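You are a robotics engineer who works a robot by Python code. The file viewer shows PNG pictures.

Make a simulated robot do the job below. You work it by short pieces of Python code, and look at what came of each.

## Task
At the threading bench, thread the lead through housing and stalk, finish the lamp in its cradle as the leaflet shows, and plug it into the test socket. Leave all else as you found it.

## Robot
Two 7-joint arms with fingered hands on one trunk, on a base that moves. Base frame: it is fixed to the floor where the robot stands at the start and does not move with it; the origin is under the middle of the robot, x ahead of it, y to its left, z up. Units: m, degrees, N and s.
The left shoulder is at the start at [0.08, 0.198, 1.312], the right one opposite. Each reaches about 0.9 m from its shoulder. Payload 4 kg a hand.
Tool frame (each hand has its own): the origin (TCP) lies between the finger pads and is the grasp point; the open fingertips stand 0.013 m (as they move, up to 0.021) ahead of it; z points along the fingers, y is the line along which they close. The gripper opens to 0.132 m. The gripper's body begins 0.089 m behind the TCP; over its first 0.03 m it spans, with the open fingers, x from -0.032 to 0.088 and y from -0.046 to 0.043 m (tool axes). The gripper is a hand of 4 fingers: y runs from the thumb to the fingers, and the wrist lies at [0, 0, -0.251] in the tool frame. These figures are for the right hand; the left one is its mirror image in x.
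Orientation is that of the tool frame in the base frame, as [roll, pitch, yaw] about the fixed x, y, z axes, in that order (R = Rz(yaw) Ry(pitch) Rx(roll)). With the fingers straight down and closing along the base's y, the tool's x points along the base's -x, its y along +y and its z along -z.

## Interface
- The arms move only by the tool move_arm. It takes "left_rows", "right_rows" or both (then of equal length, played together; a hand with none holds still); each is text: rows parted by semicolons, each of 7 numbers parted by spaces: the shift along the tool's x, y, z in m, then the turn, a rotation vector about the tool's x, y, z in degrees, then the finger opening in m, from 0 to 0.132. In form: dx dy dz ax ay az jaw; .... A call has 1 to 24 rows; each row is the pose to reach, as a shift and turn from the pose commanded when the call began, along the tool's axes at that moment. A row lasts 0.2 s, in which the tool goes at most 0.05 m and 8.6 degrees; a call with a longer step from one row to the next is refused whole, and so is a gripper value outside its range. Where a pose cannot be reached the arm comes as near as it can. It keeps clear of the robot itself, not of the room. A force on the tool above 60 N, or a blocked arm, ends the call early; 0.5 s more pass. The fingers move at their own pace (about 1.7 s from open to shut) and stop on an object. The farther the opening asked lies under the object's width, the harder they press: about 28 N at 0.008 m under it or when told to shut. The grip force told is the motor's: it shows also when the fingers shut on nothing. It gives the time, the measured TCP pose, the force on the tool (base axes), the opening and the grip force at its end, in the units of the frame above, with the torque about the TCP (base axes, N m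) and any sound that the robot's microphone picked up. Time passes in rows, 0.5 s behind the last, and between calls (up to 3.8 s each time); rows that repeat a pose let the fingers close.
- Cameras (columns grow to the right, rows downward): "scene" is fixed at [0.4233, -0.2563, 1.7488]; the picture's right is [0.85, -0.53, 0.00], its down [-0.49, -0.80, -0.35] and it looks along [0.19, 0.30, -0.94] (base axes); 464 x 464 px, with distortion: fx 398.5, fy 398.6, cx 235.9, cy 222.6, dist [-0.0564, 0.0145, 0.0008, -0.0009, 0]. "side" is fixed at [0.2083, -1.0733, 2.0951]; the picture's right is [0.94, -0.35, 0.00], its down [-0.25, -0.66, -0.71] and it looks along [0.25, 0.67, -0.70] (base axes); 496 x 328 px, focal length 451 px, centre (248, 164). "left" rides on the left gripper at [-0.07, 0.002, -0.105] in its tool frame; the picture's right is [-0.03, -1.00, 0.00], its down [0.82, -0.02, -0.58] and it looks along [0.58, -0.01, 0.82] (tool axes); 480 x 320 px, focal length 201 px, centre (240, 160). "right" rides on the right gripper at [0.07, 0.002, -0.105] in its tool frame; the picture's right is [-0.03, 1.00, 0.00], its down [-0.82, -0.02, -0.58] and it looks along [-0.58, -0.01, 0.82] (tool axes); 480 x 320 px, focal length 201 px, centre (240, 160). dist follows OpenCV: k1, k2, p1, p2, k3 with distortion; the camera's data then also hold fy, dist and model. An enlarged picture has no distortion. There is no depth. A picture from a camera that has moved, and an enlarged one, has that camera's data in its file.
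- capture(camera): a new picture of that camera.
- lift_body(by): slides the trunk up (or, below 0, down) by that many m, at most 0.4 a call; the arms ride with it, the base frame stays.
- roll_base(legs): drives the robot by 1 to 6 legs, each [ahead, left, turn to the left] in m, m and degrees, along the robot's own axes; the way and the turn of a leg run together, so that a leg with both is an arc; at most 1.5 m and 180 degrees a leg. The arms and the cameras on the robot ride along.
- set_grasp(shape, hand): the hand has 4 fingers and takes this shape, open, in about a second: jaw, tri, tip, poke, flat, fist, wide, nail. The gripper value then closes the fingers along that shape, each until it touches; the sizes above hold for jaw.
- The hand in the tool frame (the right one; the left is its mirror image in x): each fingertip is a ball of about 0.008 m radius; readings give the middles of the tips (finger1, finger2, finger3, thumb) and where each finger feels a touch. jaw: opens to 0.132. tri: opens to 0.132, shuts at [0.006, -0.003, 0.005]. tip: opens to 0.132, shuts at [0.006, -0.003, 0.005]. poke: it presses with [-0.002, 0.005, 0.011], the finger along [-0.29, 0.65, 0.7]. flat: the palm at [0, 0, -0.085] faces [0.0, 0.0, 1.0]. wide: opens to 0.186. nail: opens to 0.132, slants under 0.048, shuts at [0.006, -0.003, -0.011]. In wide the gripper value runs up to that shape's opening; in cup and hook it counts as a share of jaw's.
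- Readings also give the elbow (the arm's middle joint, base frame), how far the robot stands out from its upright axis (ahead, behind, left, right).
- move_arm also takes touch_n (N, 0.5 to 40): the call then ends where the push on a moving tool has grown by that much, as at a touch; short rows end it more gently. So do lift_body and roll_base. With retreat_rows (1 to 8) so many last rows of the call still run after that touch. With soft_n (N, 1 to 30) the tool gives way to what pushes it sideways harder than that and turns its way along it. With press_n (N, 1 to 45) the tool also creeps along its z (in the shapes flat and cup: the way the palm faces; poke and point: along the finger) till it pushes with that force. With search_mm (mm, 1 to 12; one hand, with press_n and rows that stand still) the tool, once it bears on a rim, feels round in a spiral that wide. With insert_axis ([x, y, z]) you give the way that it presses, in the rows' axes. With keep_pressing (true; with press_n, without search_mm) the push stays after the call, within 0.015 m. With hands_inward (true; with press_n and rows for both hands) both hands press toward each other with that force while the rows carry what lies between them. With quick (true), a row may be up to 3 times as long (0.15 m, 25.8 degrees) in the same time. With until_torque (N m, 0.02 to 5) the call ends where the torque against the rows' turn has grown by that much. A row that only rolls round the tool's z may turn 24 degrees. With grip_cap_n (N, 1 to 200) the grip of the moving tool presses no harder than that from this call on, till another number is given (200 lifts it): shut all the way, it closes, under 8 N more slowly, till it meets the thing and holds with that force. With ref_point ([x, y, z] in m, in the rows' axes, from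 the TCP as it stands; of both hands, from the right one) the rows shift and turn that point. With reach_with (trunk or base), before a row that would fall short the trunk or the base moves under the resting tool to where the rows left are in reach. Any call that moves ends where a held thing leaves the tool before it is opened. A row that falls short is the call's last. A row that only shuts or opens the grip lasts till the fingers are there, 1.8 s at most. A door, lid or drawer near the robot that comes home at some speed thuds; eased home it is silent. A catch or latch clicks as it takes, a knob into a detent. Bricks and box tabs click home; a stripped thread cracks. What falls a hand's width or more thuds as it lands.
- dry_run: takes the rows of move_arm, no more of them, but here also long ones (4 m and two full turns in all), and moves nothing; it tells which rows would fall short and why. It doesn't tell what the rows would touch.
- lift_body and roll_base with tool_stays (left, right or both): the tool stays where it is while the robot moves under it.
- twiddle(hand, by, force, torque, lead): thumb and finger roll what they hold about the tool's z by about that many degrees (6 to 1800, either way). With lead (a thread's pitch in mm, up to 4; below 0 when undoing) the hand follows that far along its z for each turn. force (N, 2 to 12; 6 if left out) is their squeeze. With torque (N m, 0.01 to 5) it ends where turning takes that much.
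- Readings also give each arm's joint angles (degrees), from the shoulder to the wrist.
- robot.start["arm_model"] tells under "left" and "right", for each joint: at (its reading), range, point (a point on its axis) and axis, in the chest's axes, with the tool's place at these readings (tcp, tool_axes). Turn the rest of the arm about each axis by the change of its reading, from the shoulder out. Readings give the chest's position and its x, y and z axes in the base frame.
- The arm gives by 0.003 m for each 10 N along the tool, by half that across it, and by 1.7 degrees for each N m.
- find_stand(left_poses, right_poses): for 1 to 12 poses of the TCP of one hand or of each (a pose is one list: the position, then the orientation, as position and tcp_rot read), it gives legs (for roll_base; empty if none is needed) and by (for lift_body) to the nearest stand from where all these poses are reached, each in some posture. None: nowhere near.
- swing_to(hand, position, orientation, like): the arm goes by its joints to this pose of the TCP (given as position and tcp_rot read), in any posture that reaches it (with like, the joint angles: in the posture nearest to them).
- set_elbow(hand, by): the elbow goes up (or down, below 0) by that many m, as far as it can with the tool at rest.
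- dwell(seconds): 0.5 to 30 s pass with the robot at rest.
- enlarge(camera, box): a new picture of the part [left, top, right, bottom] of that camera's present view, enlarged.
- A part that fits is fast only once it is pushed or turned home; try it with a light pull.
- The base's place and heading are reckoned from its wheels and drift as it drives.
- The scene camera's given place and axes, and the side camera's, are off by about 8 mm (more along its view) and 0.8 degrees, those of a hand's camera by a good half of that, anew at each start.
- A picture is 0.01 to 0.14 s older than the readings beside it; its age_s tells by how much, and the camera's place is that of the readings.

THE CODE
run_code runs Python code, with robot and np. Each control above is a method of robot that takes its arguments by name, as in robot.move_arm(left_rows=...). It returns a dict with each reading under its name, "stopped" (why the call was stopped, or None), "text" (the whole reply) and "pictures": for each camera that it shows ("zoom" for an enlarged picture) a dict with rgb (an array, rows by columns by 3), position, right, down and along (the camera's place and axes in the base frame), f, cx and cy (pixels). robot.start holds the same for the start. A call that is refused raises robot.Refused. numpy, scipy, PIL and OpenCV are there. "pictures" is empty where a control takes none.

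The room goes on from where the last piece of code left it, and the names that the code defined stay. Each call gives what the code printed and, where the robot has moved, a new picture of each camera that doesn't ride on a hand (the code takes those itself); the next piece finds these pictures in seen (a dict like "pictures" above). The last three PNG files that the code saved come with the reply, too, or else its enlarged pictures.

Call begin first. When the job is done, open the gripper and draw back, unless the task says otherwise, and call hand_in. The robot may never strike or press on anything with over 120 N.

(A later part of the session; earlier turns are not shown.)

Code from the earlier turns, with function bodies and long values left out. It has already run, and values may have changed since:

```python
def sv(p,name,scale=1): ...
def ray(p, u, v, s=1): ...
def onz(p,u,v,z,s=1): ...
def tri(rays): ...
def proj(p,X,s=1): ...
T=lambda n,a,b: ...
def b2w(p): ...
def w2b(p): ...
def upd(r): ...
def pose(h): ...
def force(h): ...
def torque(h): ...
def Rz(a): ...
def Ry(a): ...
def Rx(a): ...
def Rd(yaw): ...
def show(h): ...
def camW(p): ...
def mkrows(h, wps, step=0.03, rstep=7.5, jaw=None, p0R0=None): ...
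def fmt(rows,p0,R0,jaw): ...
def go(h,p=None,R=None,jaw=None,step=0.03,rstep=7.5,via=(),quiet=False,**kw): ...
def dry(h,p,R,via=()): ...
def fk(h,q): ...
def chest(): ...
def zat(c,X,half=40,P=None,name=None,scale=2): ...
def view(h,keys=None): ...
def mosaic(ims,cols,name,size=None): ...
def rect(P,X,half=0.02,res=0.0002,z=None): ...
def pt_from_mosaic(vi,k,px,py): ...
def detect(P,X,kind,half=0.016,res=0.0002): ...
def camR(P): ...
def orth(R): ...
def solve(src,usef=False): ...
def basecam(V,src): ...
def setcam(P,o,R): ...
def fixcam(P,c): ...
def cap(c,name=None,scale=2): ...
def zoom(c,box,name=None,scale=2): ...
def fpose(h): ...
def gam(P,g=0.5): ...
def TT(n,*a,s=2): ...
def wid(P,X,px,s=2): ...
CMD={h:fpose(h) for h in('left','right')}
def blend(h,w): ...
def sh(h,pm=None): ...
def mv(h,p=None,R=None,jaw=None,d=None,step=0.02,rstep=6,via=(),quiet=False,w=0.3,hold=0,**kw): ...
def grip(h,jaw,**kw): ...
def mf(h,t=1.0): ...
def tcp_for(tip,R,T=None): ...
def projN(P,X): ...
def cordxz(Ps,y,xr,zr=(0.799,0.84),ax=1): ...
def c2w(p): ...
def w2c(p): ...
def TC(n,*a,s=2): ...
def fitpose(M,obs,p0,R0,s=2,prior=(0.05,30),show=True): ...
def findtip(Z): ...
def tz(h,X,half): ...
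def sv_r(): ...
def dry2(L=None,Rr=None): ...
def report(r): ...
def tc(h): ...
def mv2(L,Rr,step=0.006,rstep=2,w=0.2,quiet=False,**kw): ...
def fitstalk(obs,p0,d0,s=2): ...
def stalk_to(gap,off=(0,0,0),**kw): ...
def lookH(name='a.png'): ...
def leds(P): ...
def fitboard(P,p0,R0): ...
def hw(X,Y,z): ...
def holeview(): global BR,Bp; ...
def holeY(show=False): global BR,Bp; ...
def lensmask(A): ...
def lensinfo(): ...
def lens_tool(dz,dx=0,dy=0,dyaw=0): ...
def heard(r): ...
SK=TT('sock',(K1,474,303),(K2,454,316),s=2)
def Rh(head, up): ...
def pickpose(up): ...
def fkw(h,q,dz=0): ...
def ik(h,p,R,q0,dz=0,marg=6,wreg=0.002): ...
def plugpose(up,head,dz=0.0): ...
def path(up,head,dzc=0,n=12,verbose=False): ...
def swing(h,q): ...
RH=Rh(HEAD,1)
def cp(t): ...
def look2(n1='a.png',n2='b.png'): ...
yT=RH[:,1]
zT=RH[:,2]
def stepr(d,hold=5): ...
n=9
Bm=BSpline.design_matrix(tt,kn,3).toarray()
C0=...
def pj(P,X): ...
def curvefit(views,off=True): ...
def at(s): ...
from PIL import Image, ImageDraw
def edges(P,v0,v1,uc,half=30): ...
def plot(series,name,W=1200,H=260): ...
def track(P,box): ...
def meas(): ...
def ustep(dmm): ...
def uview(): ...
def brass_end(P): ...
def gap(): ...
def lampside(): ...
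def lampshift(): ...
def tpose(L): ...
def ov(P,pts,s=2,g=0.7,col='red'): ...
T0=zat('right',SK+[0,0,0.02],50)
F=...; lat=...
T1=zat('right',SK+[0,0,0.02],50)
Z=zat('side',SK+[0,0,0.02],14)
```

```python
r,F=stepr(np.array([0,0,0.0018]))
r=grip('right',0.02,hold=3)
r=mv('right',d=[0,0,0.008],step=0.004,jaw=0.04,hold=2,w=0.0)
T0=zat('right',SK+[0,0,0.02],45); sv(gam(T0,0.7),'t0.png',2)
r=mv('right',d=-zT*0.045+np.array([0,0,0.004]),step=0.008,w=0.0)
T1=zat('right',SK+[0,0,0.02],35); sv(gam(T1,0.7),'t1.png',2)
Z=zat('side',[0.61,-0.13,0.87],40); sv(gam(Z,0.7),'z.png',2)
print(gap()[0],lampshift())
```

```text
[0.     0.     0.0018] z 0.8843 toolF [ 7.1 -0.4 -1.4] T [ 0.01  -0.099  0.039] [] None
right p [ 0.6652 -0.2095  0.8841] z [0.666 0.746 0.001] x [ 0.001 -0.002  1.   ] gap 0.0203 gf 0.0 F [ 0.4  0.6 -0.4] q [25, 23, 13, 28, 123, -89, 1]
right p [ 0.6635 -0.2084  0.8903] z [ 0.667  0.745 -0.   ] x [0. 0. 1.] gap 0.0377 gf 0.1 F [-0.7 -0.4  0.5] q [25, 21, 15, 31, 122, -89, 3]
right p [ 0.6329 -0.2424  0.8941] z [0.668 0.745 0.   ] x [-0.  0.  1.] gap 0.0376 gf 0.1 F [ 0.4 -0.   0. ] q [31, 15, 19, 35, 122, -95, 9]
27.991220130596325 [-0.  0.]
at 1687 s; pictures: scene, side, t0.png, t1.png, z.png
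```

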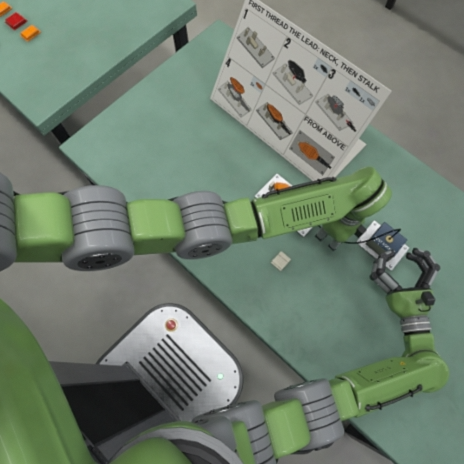

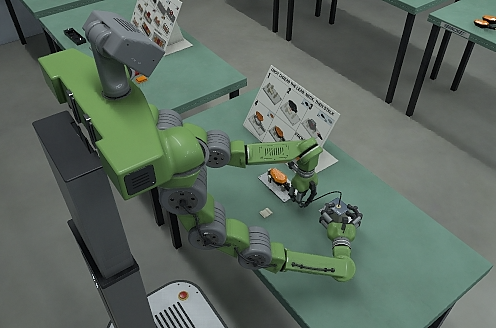

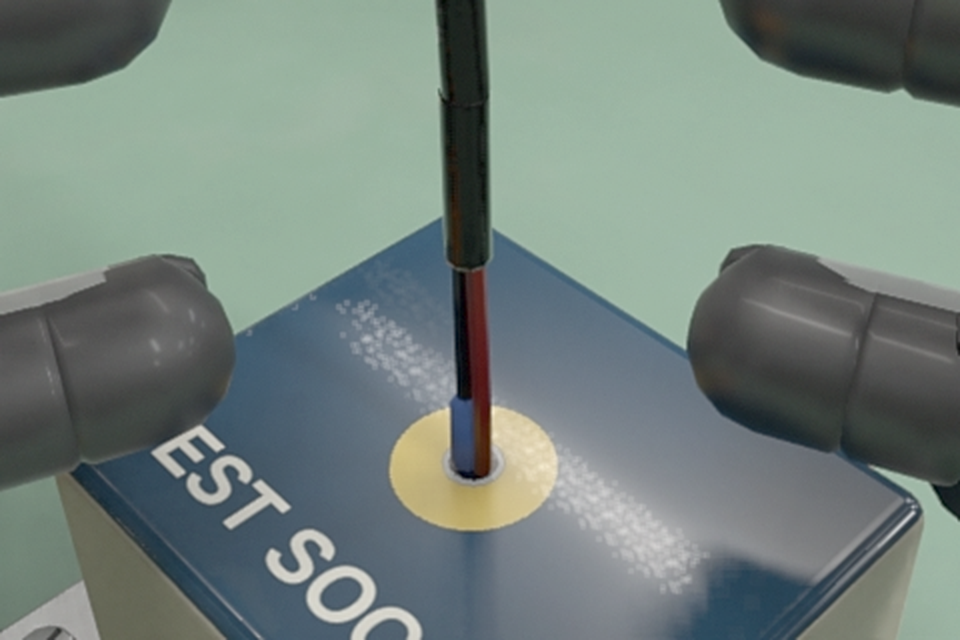

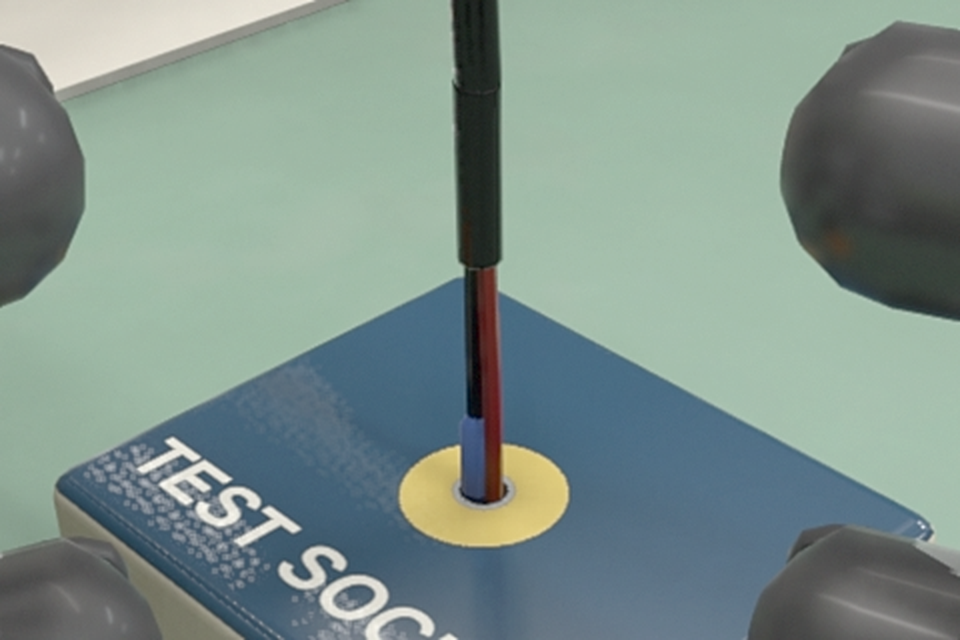

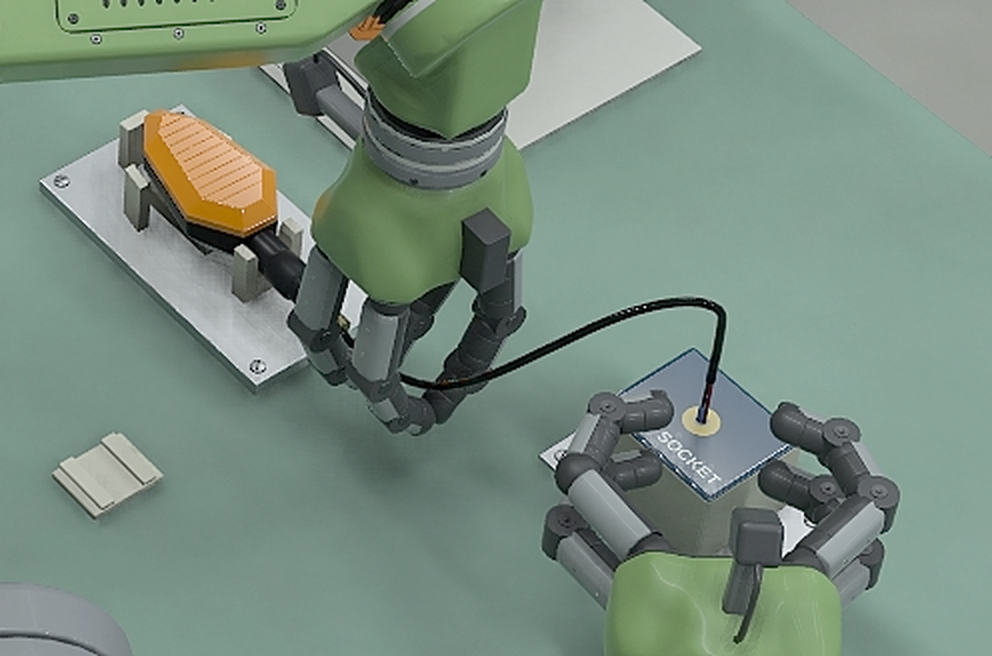

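```python
r=mv('right',d=-zT*0.05+np.array([0,0,0.03]),step=0.01,w=0.0)
A0=zat('side',[0.622,-0.145,0.87],27); Rr0=cap('right'); U0=zoom('left',[190,30,290,140]); L0=cap('left')
print('gap',gap()[0], mf('left'))
r=grip('left',0.008,hold=4)
U1=zoom('left',[190,30,290,140]); A1=zat('side',[0.622,-0.145,0.87],27)
r=grip('left',0.04,hold=6)
U2=zoom('left',[190,30,290,140]); A2=zat('side',[0.622,-0.145,0.87],27); Rr2=cap('right'); L2=cap('left')
def g_(P,g=0.6):
    a=gam(P,g); return a['rgb'] if isinstance(a,dict) else a
Image.fromarray(np.hstack([g_(U0),g_(U1),g_(U2)])).save('u.png')
sv(np.vstack([g_(A0),g_(A2)]),'a.png',2)
sv(np.vstack([g_(Rr0,0.8),g_(Rr2,0.8)]),'r.png',2)
print(lampshift())
```

```text
right p [ 0.6005 -0.2801  0.9252] z [ 0.667  0.745 -0.   ] x [-0.  0.  1.] gap 0.0376 gf 0.1 F [ 0.  -0.3  0.3] q [37, 8, 26, 42, 123, -103, 19]
gap 27.866345535738574 [-0.02    0.1603  0.21  ]
left p [ 0.5767 -0.1094  0.8393] z [-0.003  0.    -1.   ] x [-0.039 -0.999 -0.   ] gap 0.0087 gf 0.0 F [ 0.3  0.4 -0.5] q [-31, 49, 0, 43, 143, 113, -7]
left p [ 0.5767 -0.1094  0.8393] z [-0.003  0.    -1.   ] x [-0.039 -0.999 -0.   ] gap 0.0404 gf 0.0 F [-0.3  0.9  0.2] q [-31, 49, 0, 43, 143, 113, -7]
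[0.  0.1]
at 1694 s; pictures: scene, side, u.png, a.png, r.png
```

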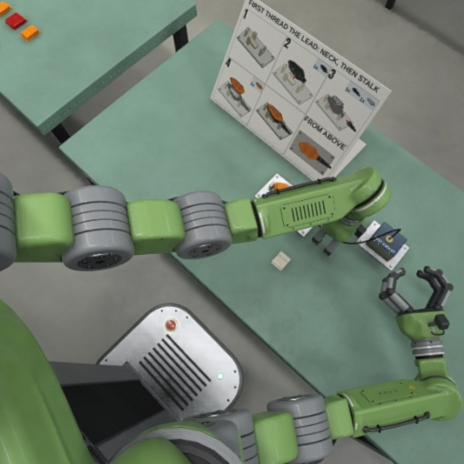

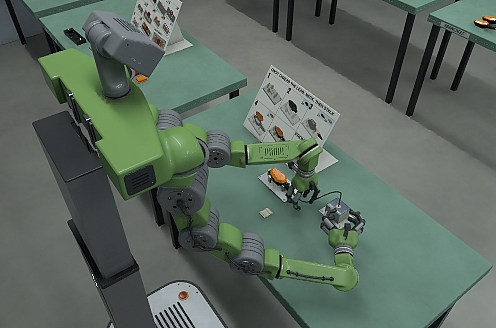

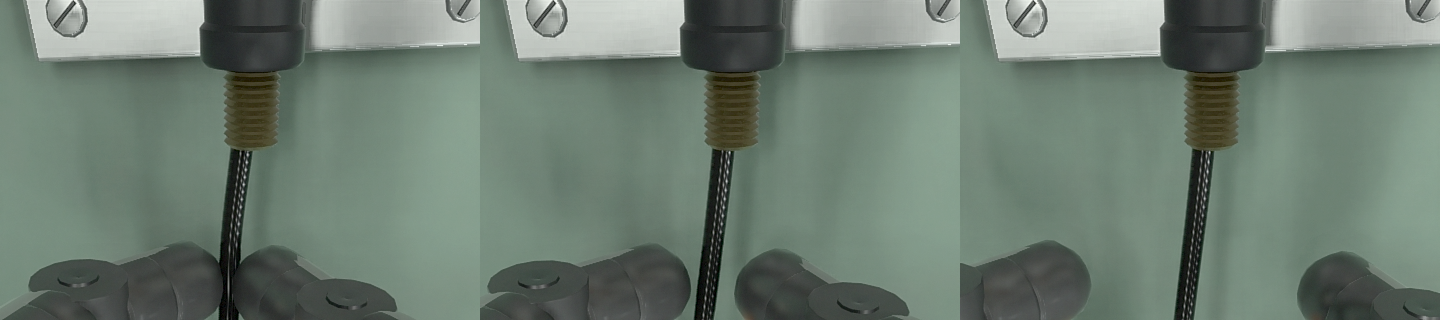

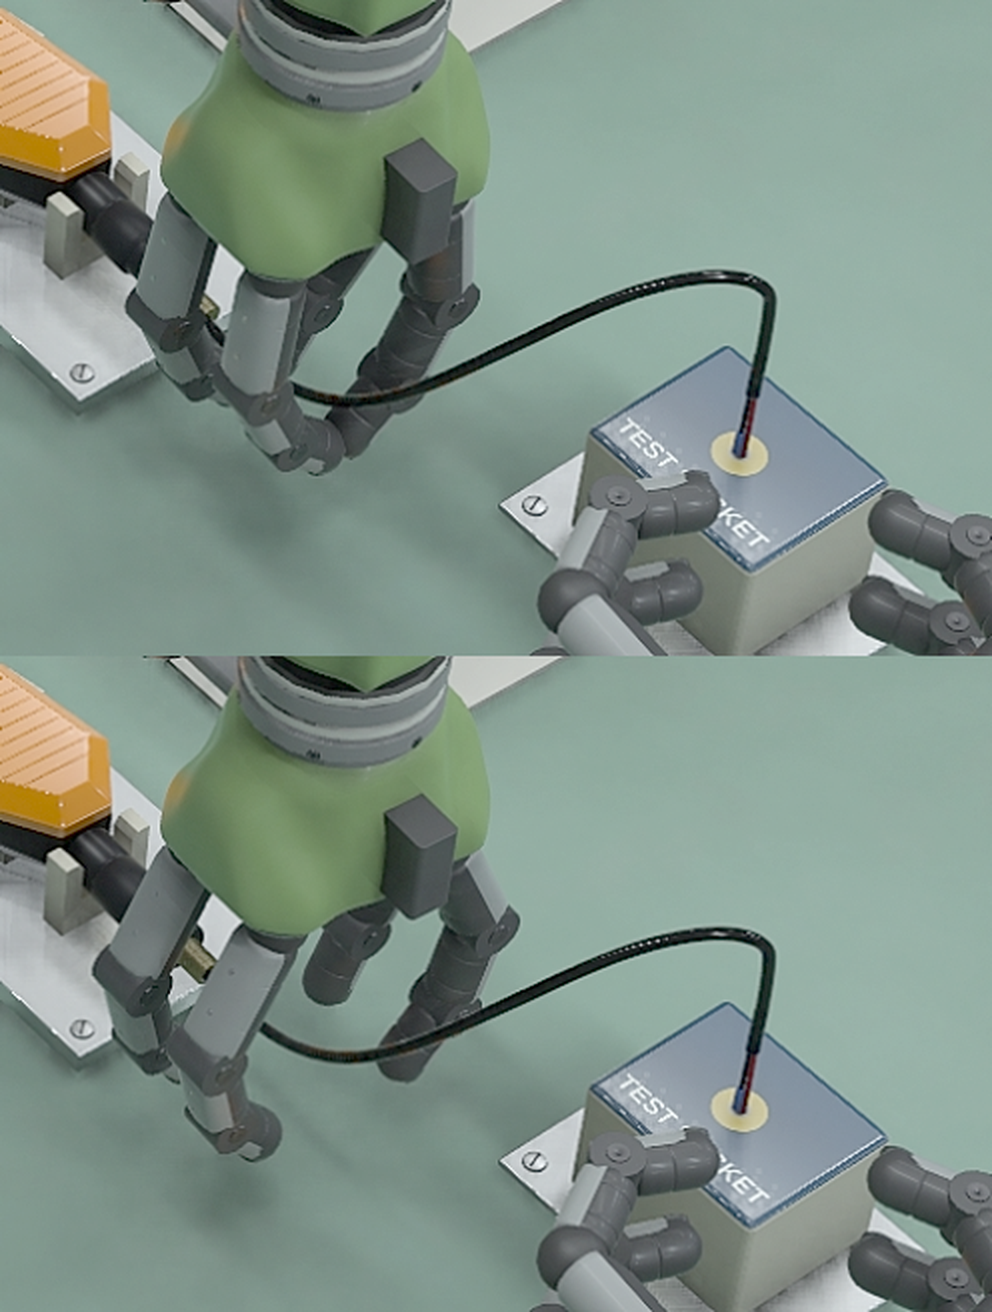

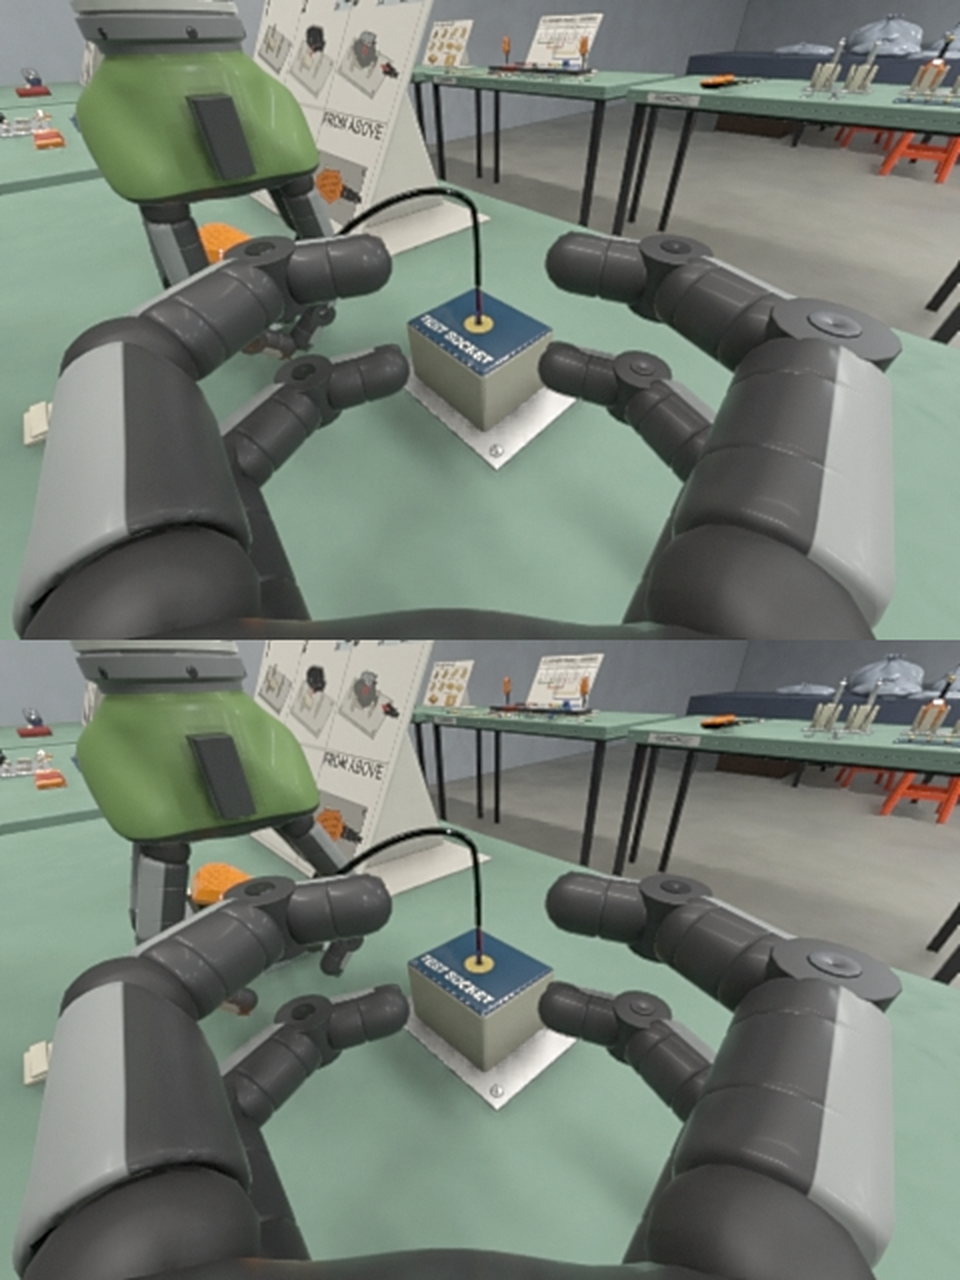

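```python
r=mv('left',d=[0,0.002,0.075],step=0.008,w=0.0)
A3=zat('side',[0.622,-0.145,0.87],27)
r=upd(robot.lift_body(by=0.07)); print(r['stopped'])
for h in ('left','right'): CMD[h]=fpose(h); sh(h)
r=mv('right',d=-zT*0.03+np.array([0,-0.06,0.03]),step=0.015,w=0.0)
A4=zat('side',[0.622,-0.145,0.87],27)
for i in range(2): r=robot.dwell(seconds=20); print(heard(r))
A5=zat('side',[0.622,-0.145,0.87],27)
o=np.dstack([g_(A3).mean(2),g_(A5).mean(2),g_(A5).mean(2)]).astype(np.uint8)
sv(o,'o.png',2); sv(g_(A5),'a.png',2)
Lf=cap('left'); sv(g_(Lf,0.75),'l.png',2)
print(lampshift())
```

```text
left p [ 0.5749 -0.1079  0.9153] z [-0.003  0.    -1.   ] x [-0.038 -0.999 -0.   ] gap 0.0404 gf 0.2 F [0.5 0.3 0. ] q [-31, 45, 10, 49, 131, 132, -19]
None
left p [ 0.5753 -0.1078  0.9842] z [-0.004  0.001 -1.   ] x [-0.038 -0.999 -0.001] gap 0.0404 gf 0.0 F [-0.6 -0.5 -0.2] q [-31, 45, 9, 50, 131, 132, -19]
right p [ 0.6002 -0.279   0.9936] z [0.667 0.745 0.001] x [ 0.    -0.001  1.   ] gap 0.0376 gf 0.1 F [-0.   0.7  1. ] q [37, 8, 27, 41, 123, -103, 19]
right p [ 0.5792 -0.3616  1.0258] z [ 0.667  0.745 -0.   ] x [0. 0. 1.] gap 0.0376 gf 0.1 F [ 0.2  0.3 -0.3] q [46, 16, 26, 36, 128, -116, 28]
[]
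[]
[0.  0.1]
at 1739 s; pictures: scene, side, o.png, a.png, l.png
```

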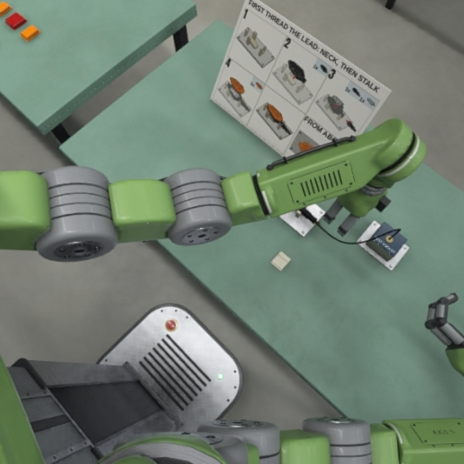

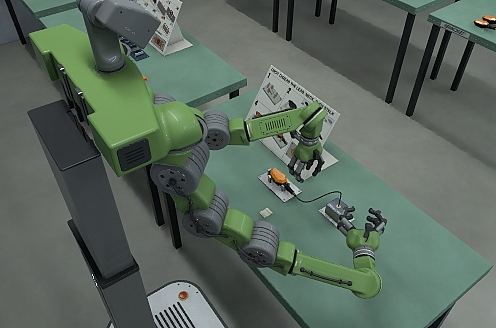

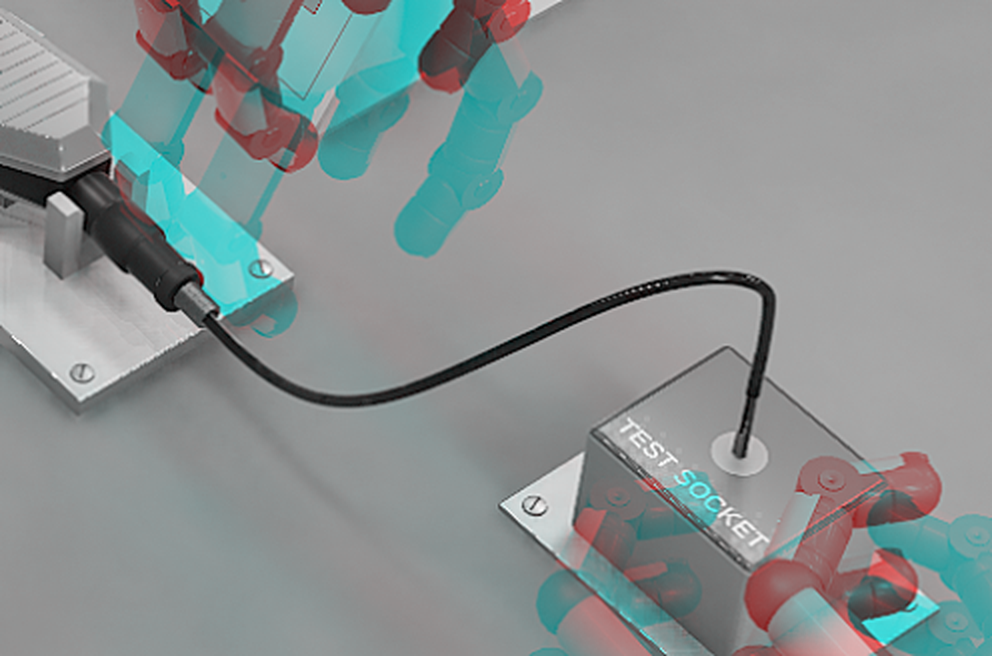

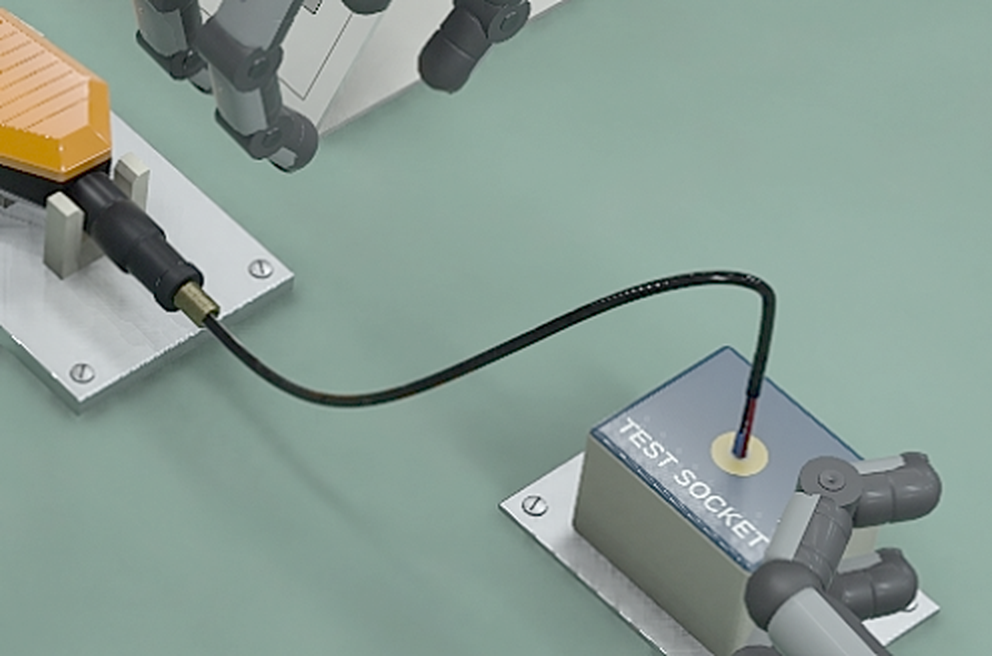

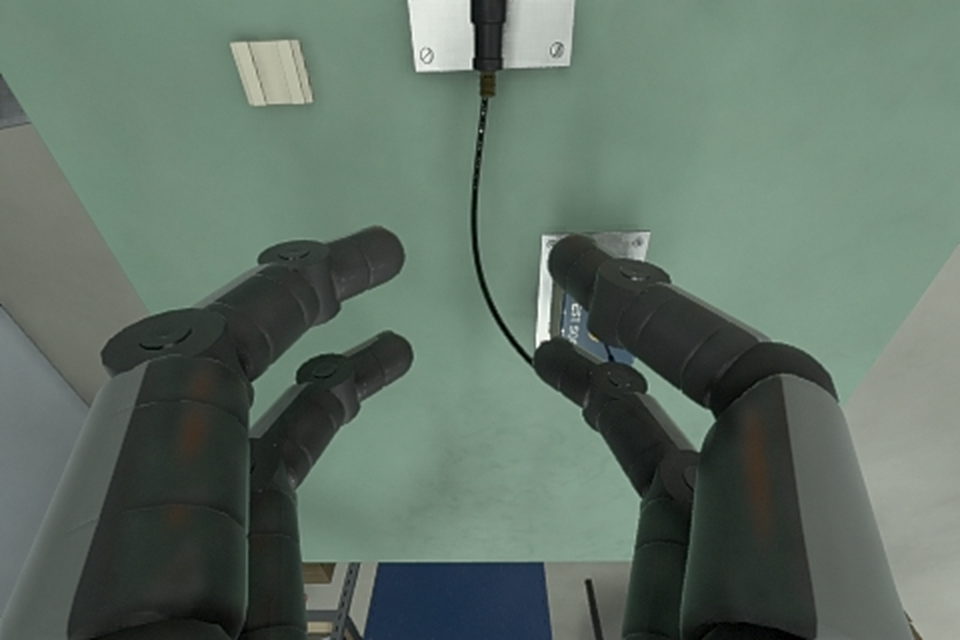

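```python
r=grip('left',0.13,hold=2); r=grip('right',0.13,hold=2)
Vside=zat('side',[0.622,-0.145,0.87],27)
Vscene=zat('scene',[0.622,-0.145,0.87],45)
Vl=cap('left'); Vr=cap('right')
sv(g_(Vscene),'a.png',2); sv(g_(Vl,0.75),'l.png',2); sv(g_(Vr,0.75),'r.png',2)
print(n,Bm.shape,C0.round(3))
```

```text
left p [ 0.5757 -0.1073  0.985 ] z [-0.004  0.    -1.   ] x [-0.038 -0.999 -0.   ] gap 0.1292 gf 0.1 F [-0.4 -0.2  0.7] q [-31, 45, 9, 50, 131, 132, -19]
right p [ 0.5796 -0.3622  1.0255] z [0.666 0.746 0.   ] x [ 0. -0.  1.] gap 0.1293 gf 0.1 F [-0.2  0.3  0.4] q [46, 16, 26, 36, 128, -116, 27]
9 (300, 9) [[ 0.579 -0.066  0.831]
 [ 0.579 -0.081  0.832]
 [ 0.587 -0.115  0.84 ]
 [ 0.6   -0.145  0.875]
 [ 0.625 -0.17   0.915]
 [ 0.648 -0.195  0.94 ]
 [ 0.662 -0.21   0.925]
 [ 0.662 -0.213  0.892]
 [ 0.662 -0.213  0.877]]
at 1743 s; pictures: scene, side, a.png, l.png, r.png
```

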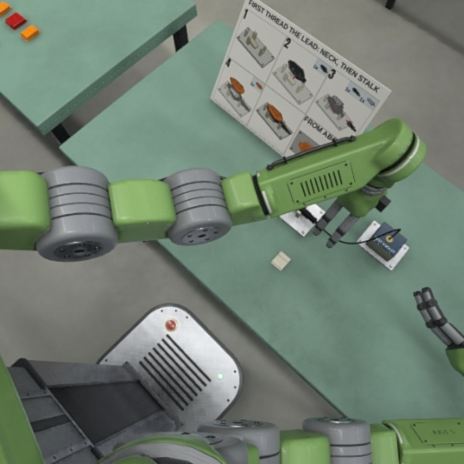

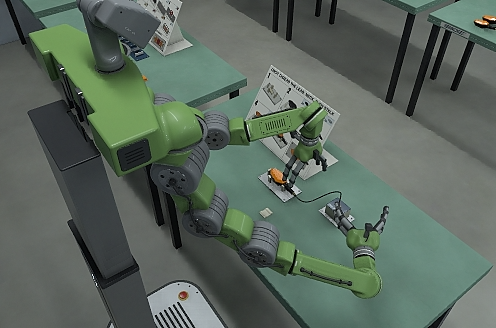

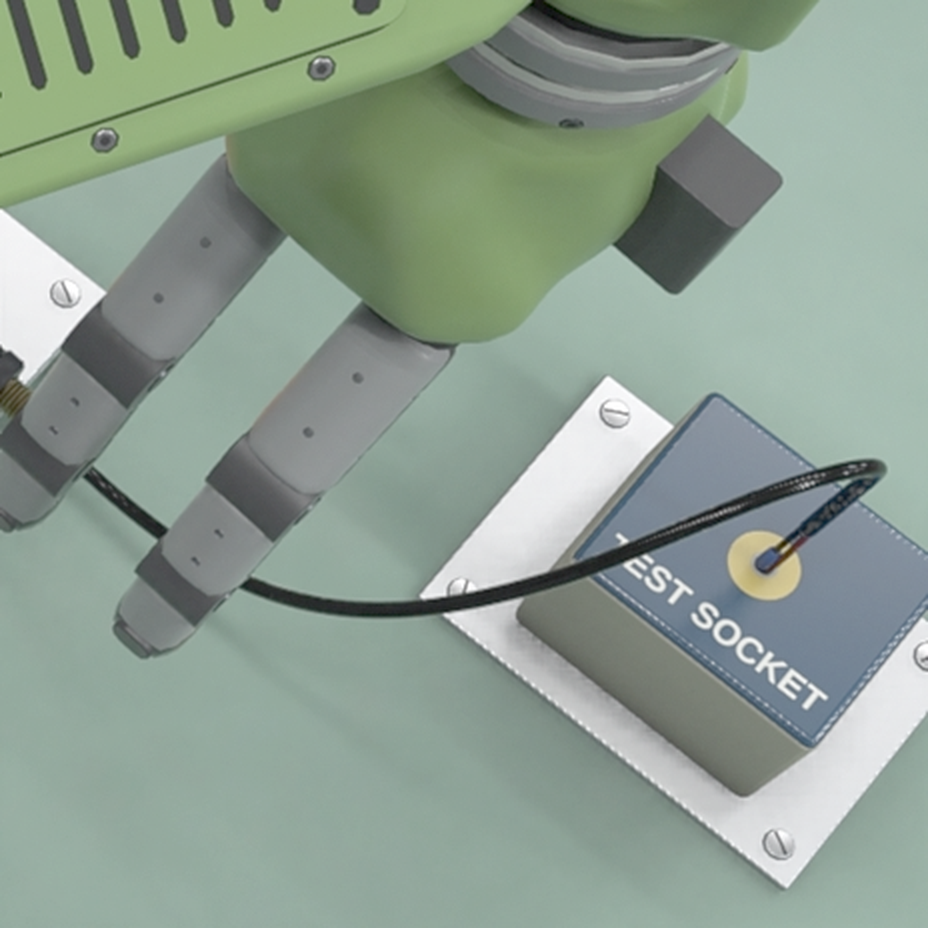

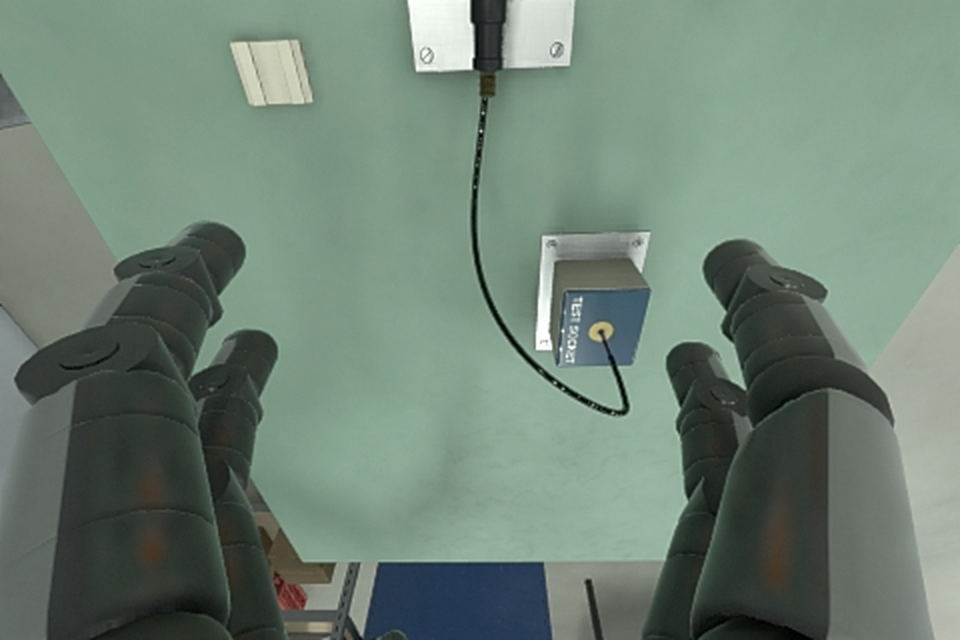

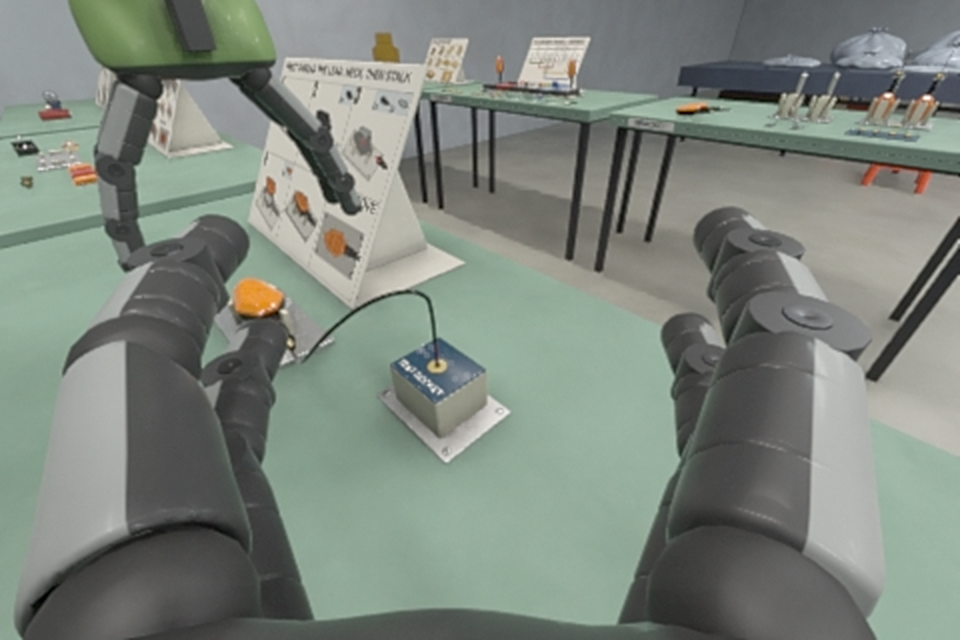

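```python
Vl=zoom('left',[170,30,380,220]); Vr=zoom('right',[130,125,250,205])
sv(g_(Vl,0.75),'l.png',2); sv(g_(Vr,0.75),'r.png',2)
for p,R in (([0.46,-0.05,0.99],Rd(88)),([0.42,0.10,0.99],Rd(70)),([0.40,0.20,1.0],Rd(45))):
    print(p); dry('left',np.array(p),R)
print(robot.start.keys())
```

```text
[0.46, -0.05, 0.99]
every row is in reach
left fingertips at the last pose, as now bent (base frame): [[0.574, -0.079, 0.984], [0.582, -0.114, 0.984], [0.725, -0.082, 0.985], [0.717, -0.047, 0.985]]
[0.42, 0.1, 0.99]
every row is in reach
left fingertips at the last pose, as now bent (base frame): [[0.501, 0.079, 0.984], [0.498, 0.043, 0.984], [0.643, 0.03, 0.985], [0.647, 0.066, 0.985]]
[0.4, 0.2, 1.0]
every row is in reach
left fingertips at the last pose, as now bent (base frame): [[0.473, 0.198, 0.994], [0.455, 0.167, 0.994], [0.581, 0.093, 0.994], [0.599, 0.125, 0.995]]
dict_keys(['stopped', 'text', 'clock', 'left_position', 'left_tcp_rot', 'left_wrist_force', 'left_torque', 'left_finger_gap', 'left_finger_force', 'left_shape', 'left_fingertips', 'left_joint angles', 'left_elbow', 'right_position', 'right_tcp_rot', 'right_wrist_force', 'right_torque', 'right_finger_gap', 'right_finger_force', 'right_shape', 'right_fingertips', 'right_joint angles', 'right_elbow', 'trunk travel left (down, up)', 'robot x, y, heading', 'stands out', 'chest position', 'chest axes', 'pictures', 'arm_model'])
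at 1743 s; pictures: scene, side, l.png, r.png
```

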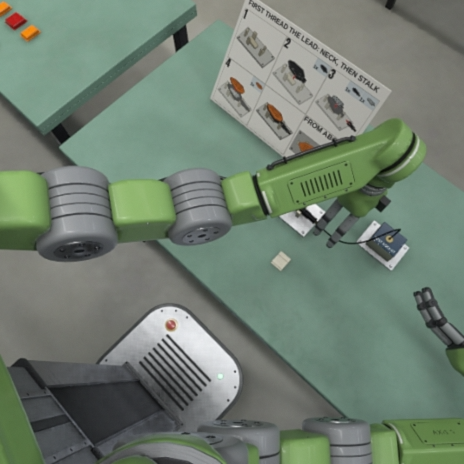

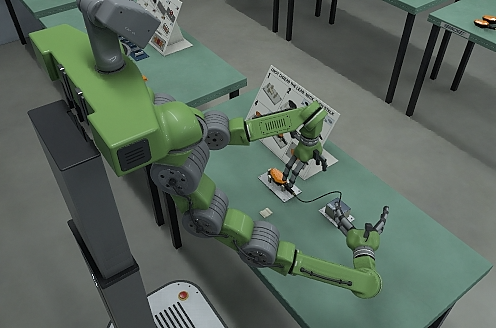

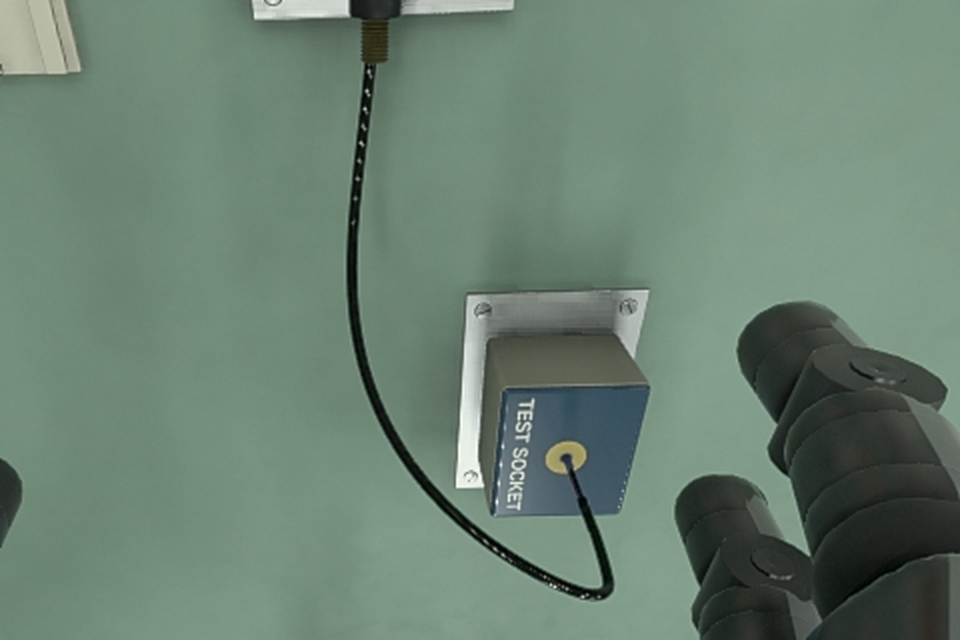

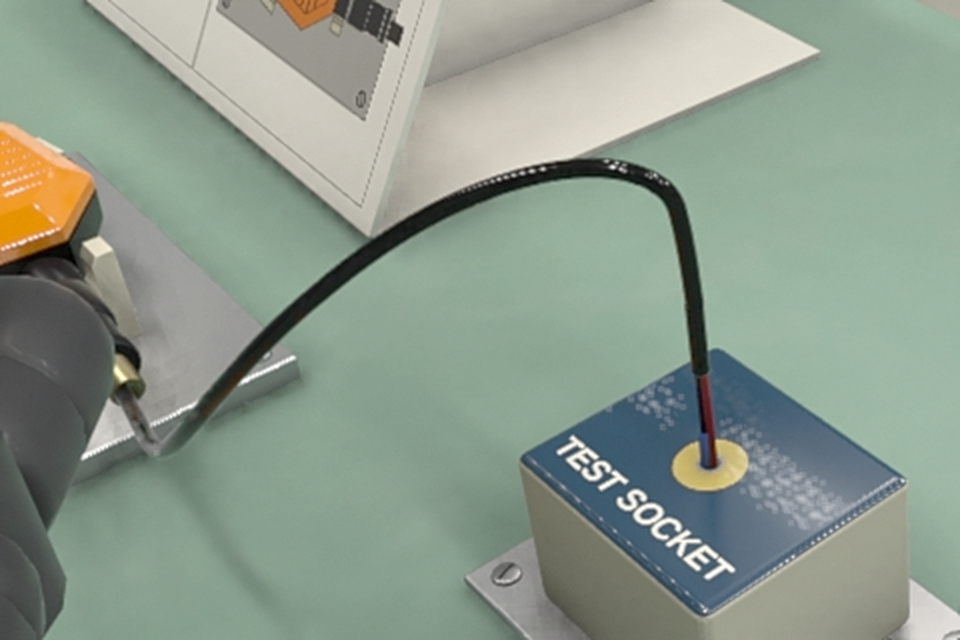

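```python
r=mv('left',np.array([0.46,-0.05,0.99]),Rd(88),step=0.02)
r=mv('left',np.array([0.40,0.18,1.0]),Rd(55),step=0.025)
Vside=zat('side',[0.622,-0.145,0.87],27)
Vscene=zat('scene',[0.622,-0.145,0.87],48)
sv(g_(Vscene),'a.png',2); sv(g_(Vside),'b.png',2)
```

```text
left p [ 0.4595 -0.05    0.9887] z [ 0.001 -0.001 -1.   ] x [-0.037 -0.999  0.001] gap 0.1292 gf 0.0 F [ 0.2 -0.7  0.4] q [-33, 4, 45, 66, 112, 157, -37]
left p [0.3991 0.1787 1.0006] z [ 0.006  0.    -1.   ] x [-0.569 -0.822 -0.004] gap 0.1292 gf 0.0 F [-0.1  0.  -1.1] q [-3, -43, 84, 71, 121, 146, -90]
at 1748 s; pictures: scene, side, a.png, b.png
```

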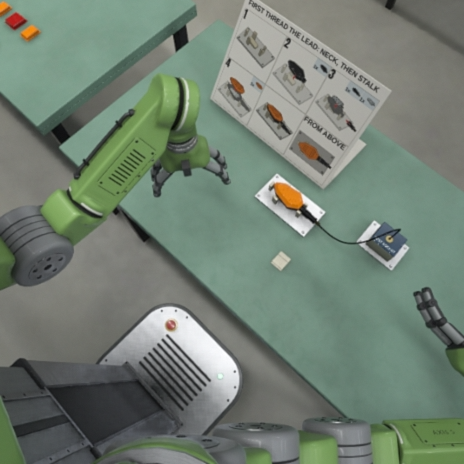

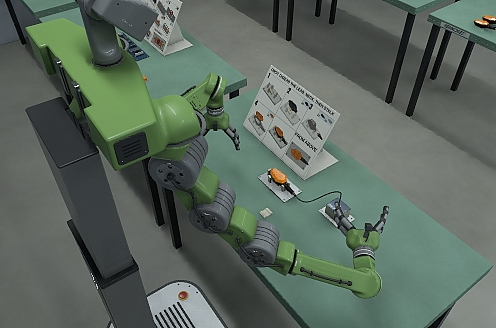

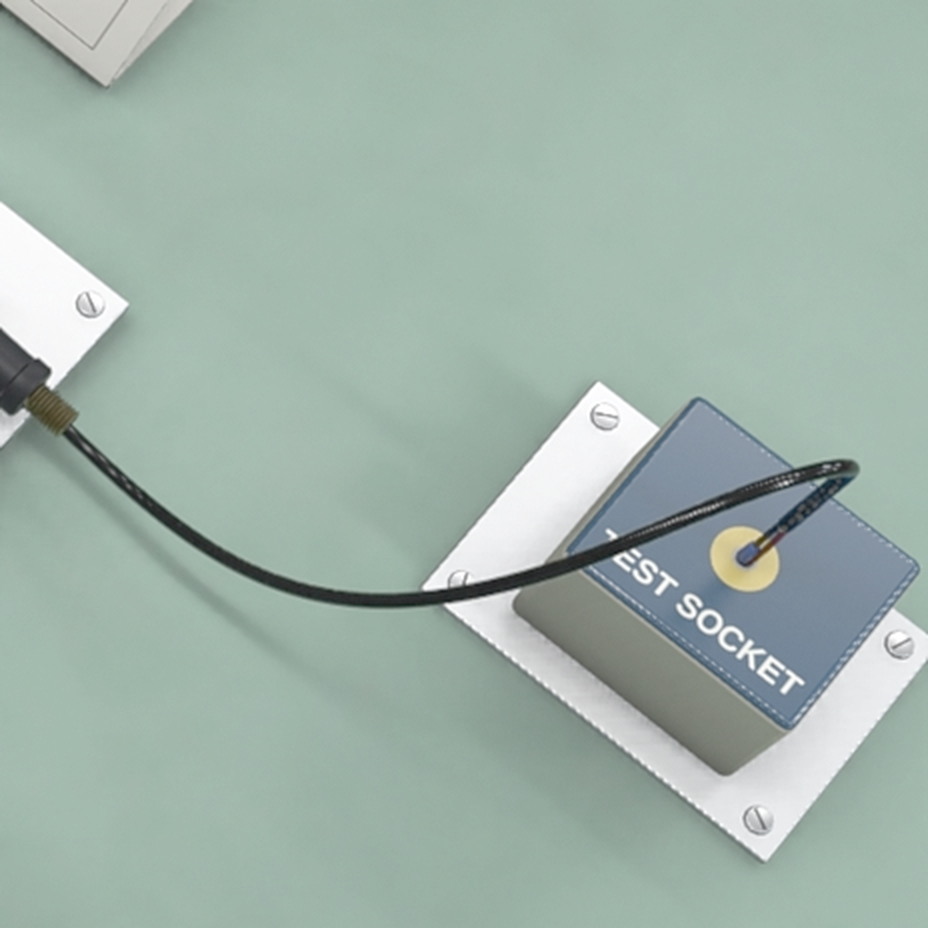

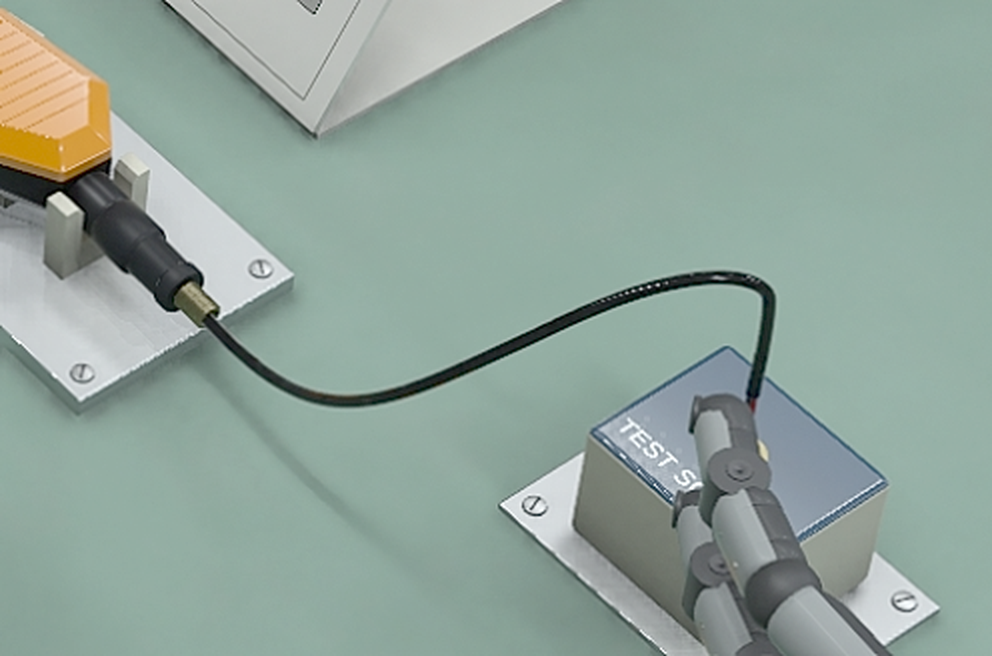

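```python
from scipy.ndimage import map_coordinates
def refine(P,pts,s=2,hw_=7):
    im=P['rgb'].astype(float).mean(2); pts=np.array(pts,float)/s
    from scipy.interpolate import splprep,splev
    tck,uu=splprep(pts.T,s=0,k=3); t=np.linspace(0,1,50); q=np.array(splev(t,tck)).T; dq=np.array(splev(t,tck,der=1)).T
    out=[]
    for i,(a,b) in enumerate(zip(q,dq)):
        if i in (0,len(q)-1): out.append(a); continue
        nn=np.array([-b[1],b[0]]); nn/=np.linalg.norm(nn); k=np.linspace(-hw_,hw_,57)
        v=map_coordinates(im,[a[1]+k*nn[1]-0.5,a[0]+k*nn[0]-0.5],order=1,mode='nearest')
        bg=min(v[0],v[-1]); th=(bg+v.min())/2; m=np.nonzero(v<th)[0]
        if bg-v.min()<25 or len(m)==0: out.append(a); continue
        c=(k[m[0]]+k[m[-1]])/2
        out.append(a+c*nn if abs(c)<3 else a)
    return np.array(out)
qs=refine(A5,[(208,319),(245,356),(290,388),(345,402),(420,387),(500,352),(580,314),(650,288),(715,277),(755,282),(769,300),(764,345),(753,396)])
qc=refine(Vscene,[(68,425),(115,476),(180,528),(270,580),(370,601),(470,591),(560,566),(660,528),(760,489),(825,469),(851,469),(835,490),(800,516),(774,536)],hw_=6)
ql=refine(Vl,[(371,61),(362,140),(353,230),(353,310),(370,390),(415,470),(480,535),(550,578),(595,595),(608,582),(600,545),(584,503)],hw_=6)
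qr=refine(Vr,[(124,392),(141,428),(158,450),(185,432),(240,365),(320,290),(410,225),(500,184),(590,167),(655,180),(679,215),(692,290),(701,373)],hw_=8)
vs=[(A5,qs,0),(Vscene,qc,0),(Vl,ql,0),(Vr,qr,0)]
C0=np.array([[0.579,-0.066,0.831],[0.577,-0.081,0.832],[0.573,-0.12,0.838],[0.585,-0.16,0.865],[0.615,-0.19,0.91],[0.648,-0.207,0.938],[0.662,-0.213,0.925],[0.662,-0.213,0.892],[0.662,-0.213,0.877]])
X=curvefit(vs); X2=curvefit(vs,off=False); X3=curvefit(vs[:3]); X4=curvefit(vs[2:]+vs[:1])
ims=[np.array(ov(P_,X[::6],s=1))[:320,:464] for P_,_,_ in vs]
sv(np.vstack([np.hstack(ims[:2]),np.hstack(ims[2:])]),'o.png',1.5)
```

```text
len 0.4279 rms 12.52 [ -61.7  -20.9   23.1 -222.1 -309.3   -5.1  150.5  -40.5] [ 0.5674 -0.0461  0.8963] [ 0.5939 -0.0832  0.9052]
len 0.8254 rms 35.14 [-3.2  0.9  1.4 -4.3 -5.5  1.2  4.1 -0.1] [ 0.5572 -0.035   0.9039] [ 0.592  -0.0778  0.9115]
len 0.2932 rms 8.92 [ -42.9  -34.3   63.6 -250.4 -215.9  -19. ] [ 0.5538 -0.0453  0.9119] [ 0.578  -0.0841  0.9181]
len 1.9877 rms 17.97 [-262.6  -38.9  190.8 -130.5  -91.1  -91.3] [ 0.5602 -0.0623  0.8963] [ 0.584  -0.0968  0.9102]
at 1748 s; pictures: o.png
```

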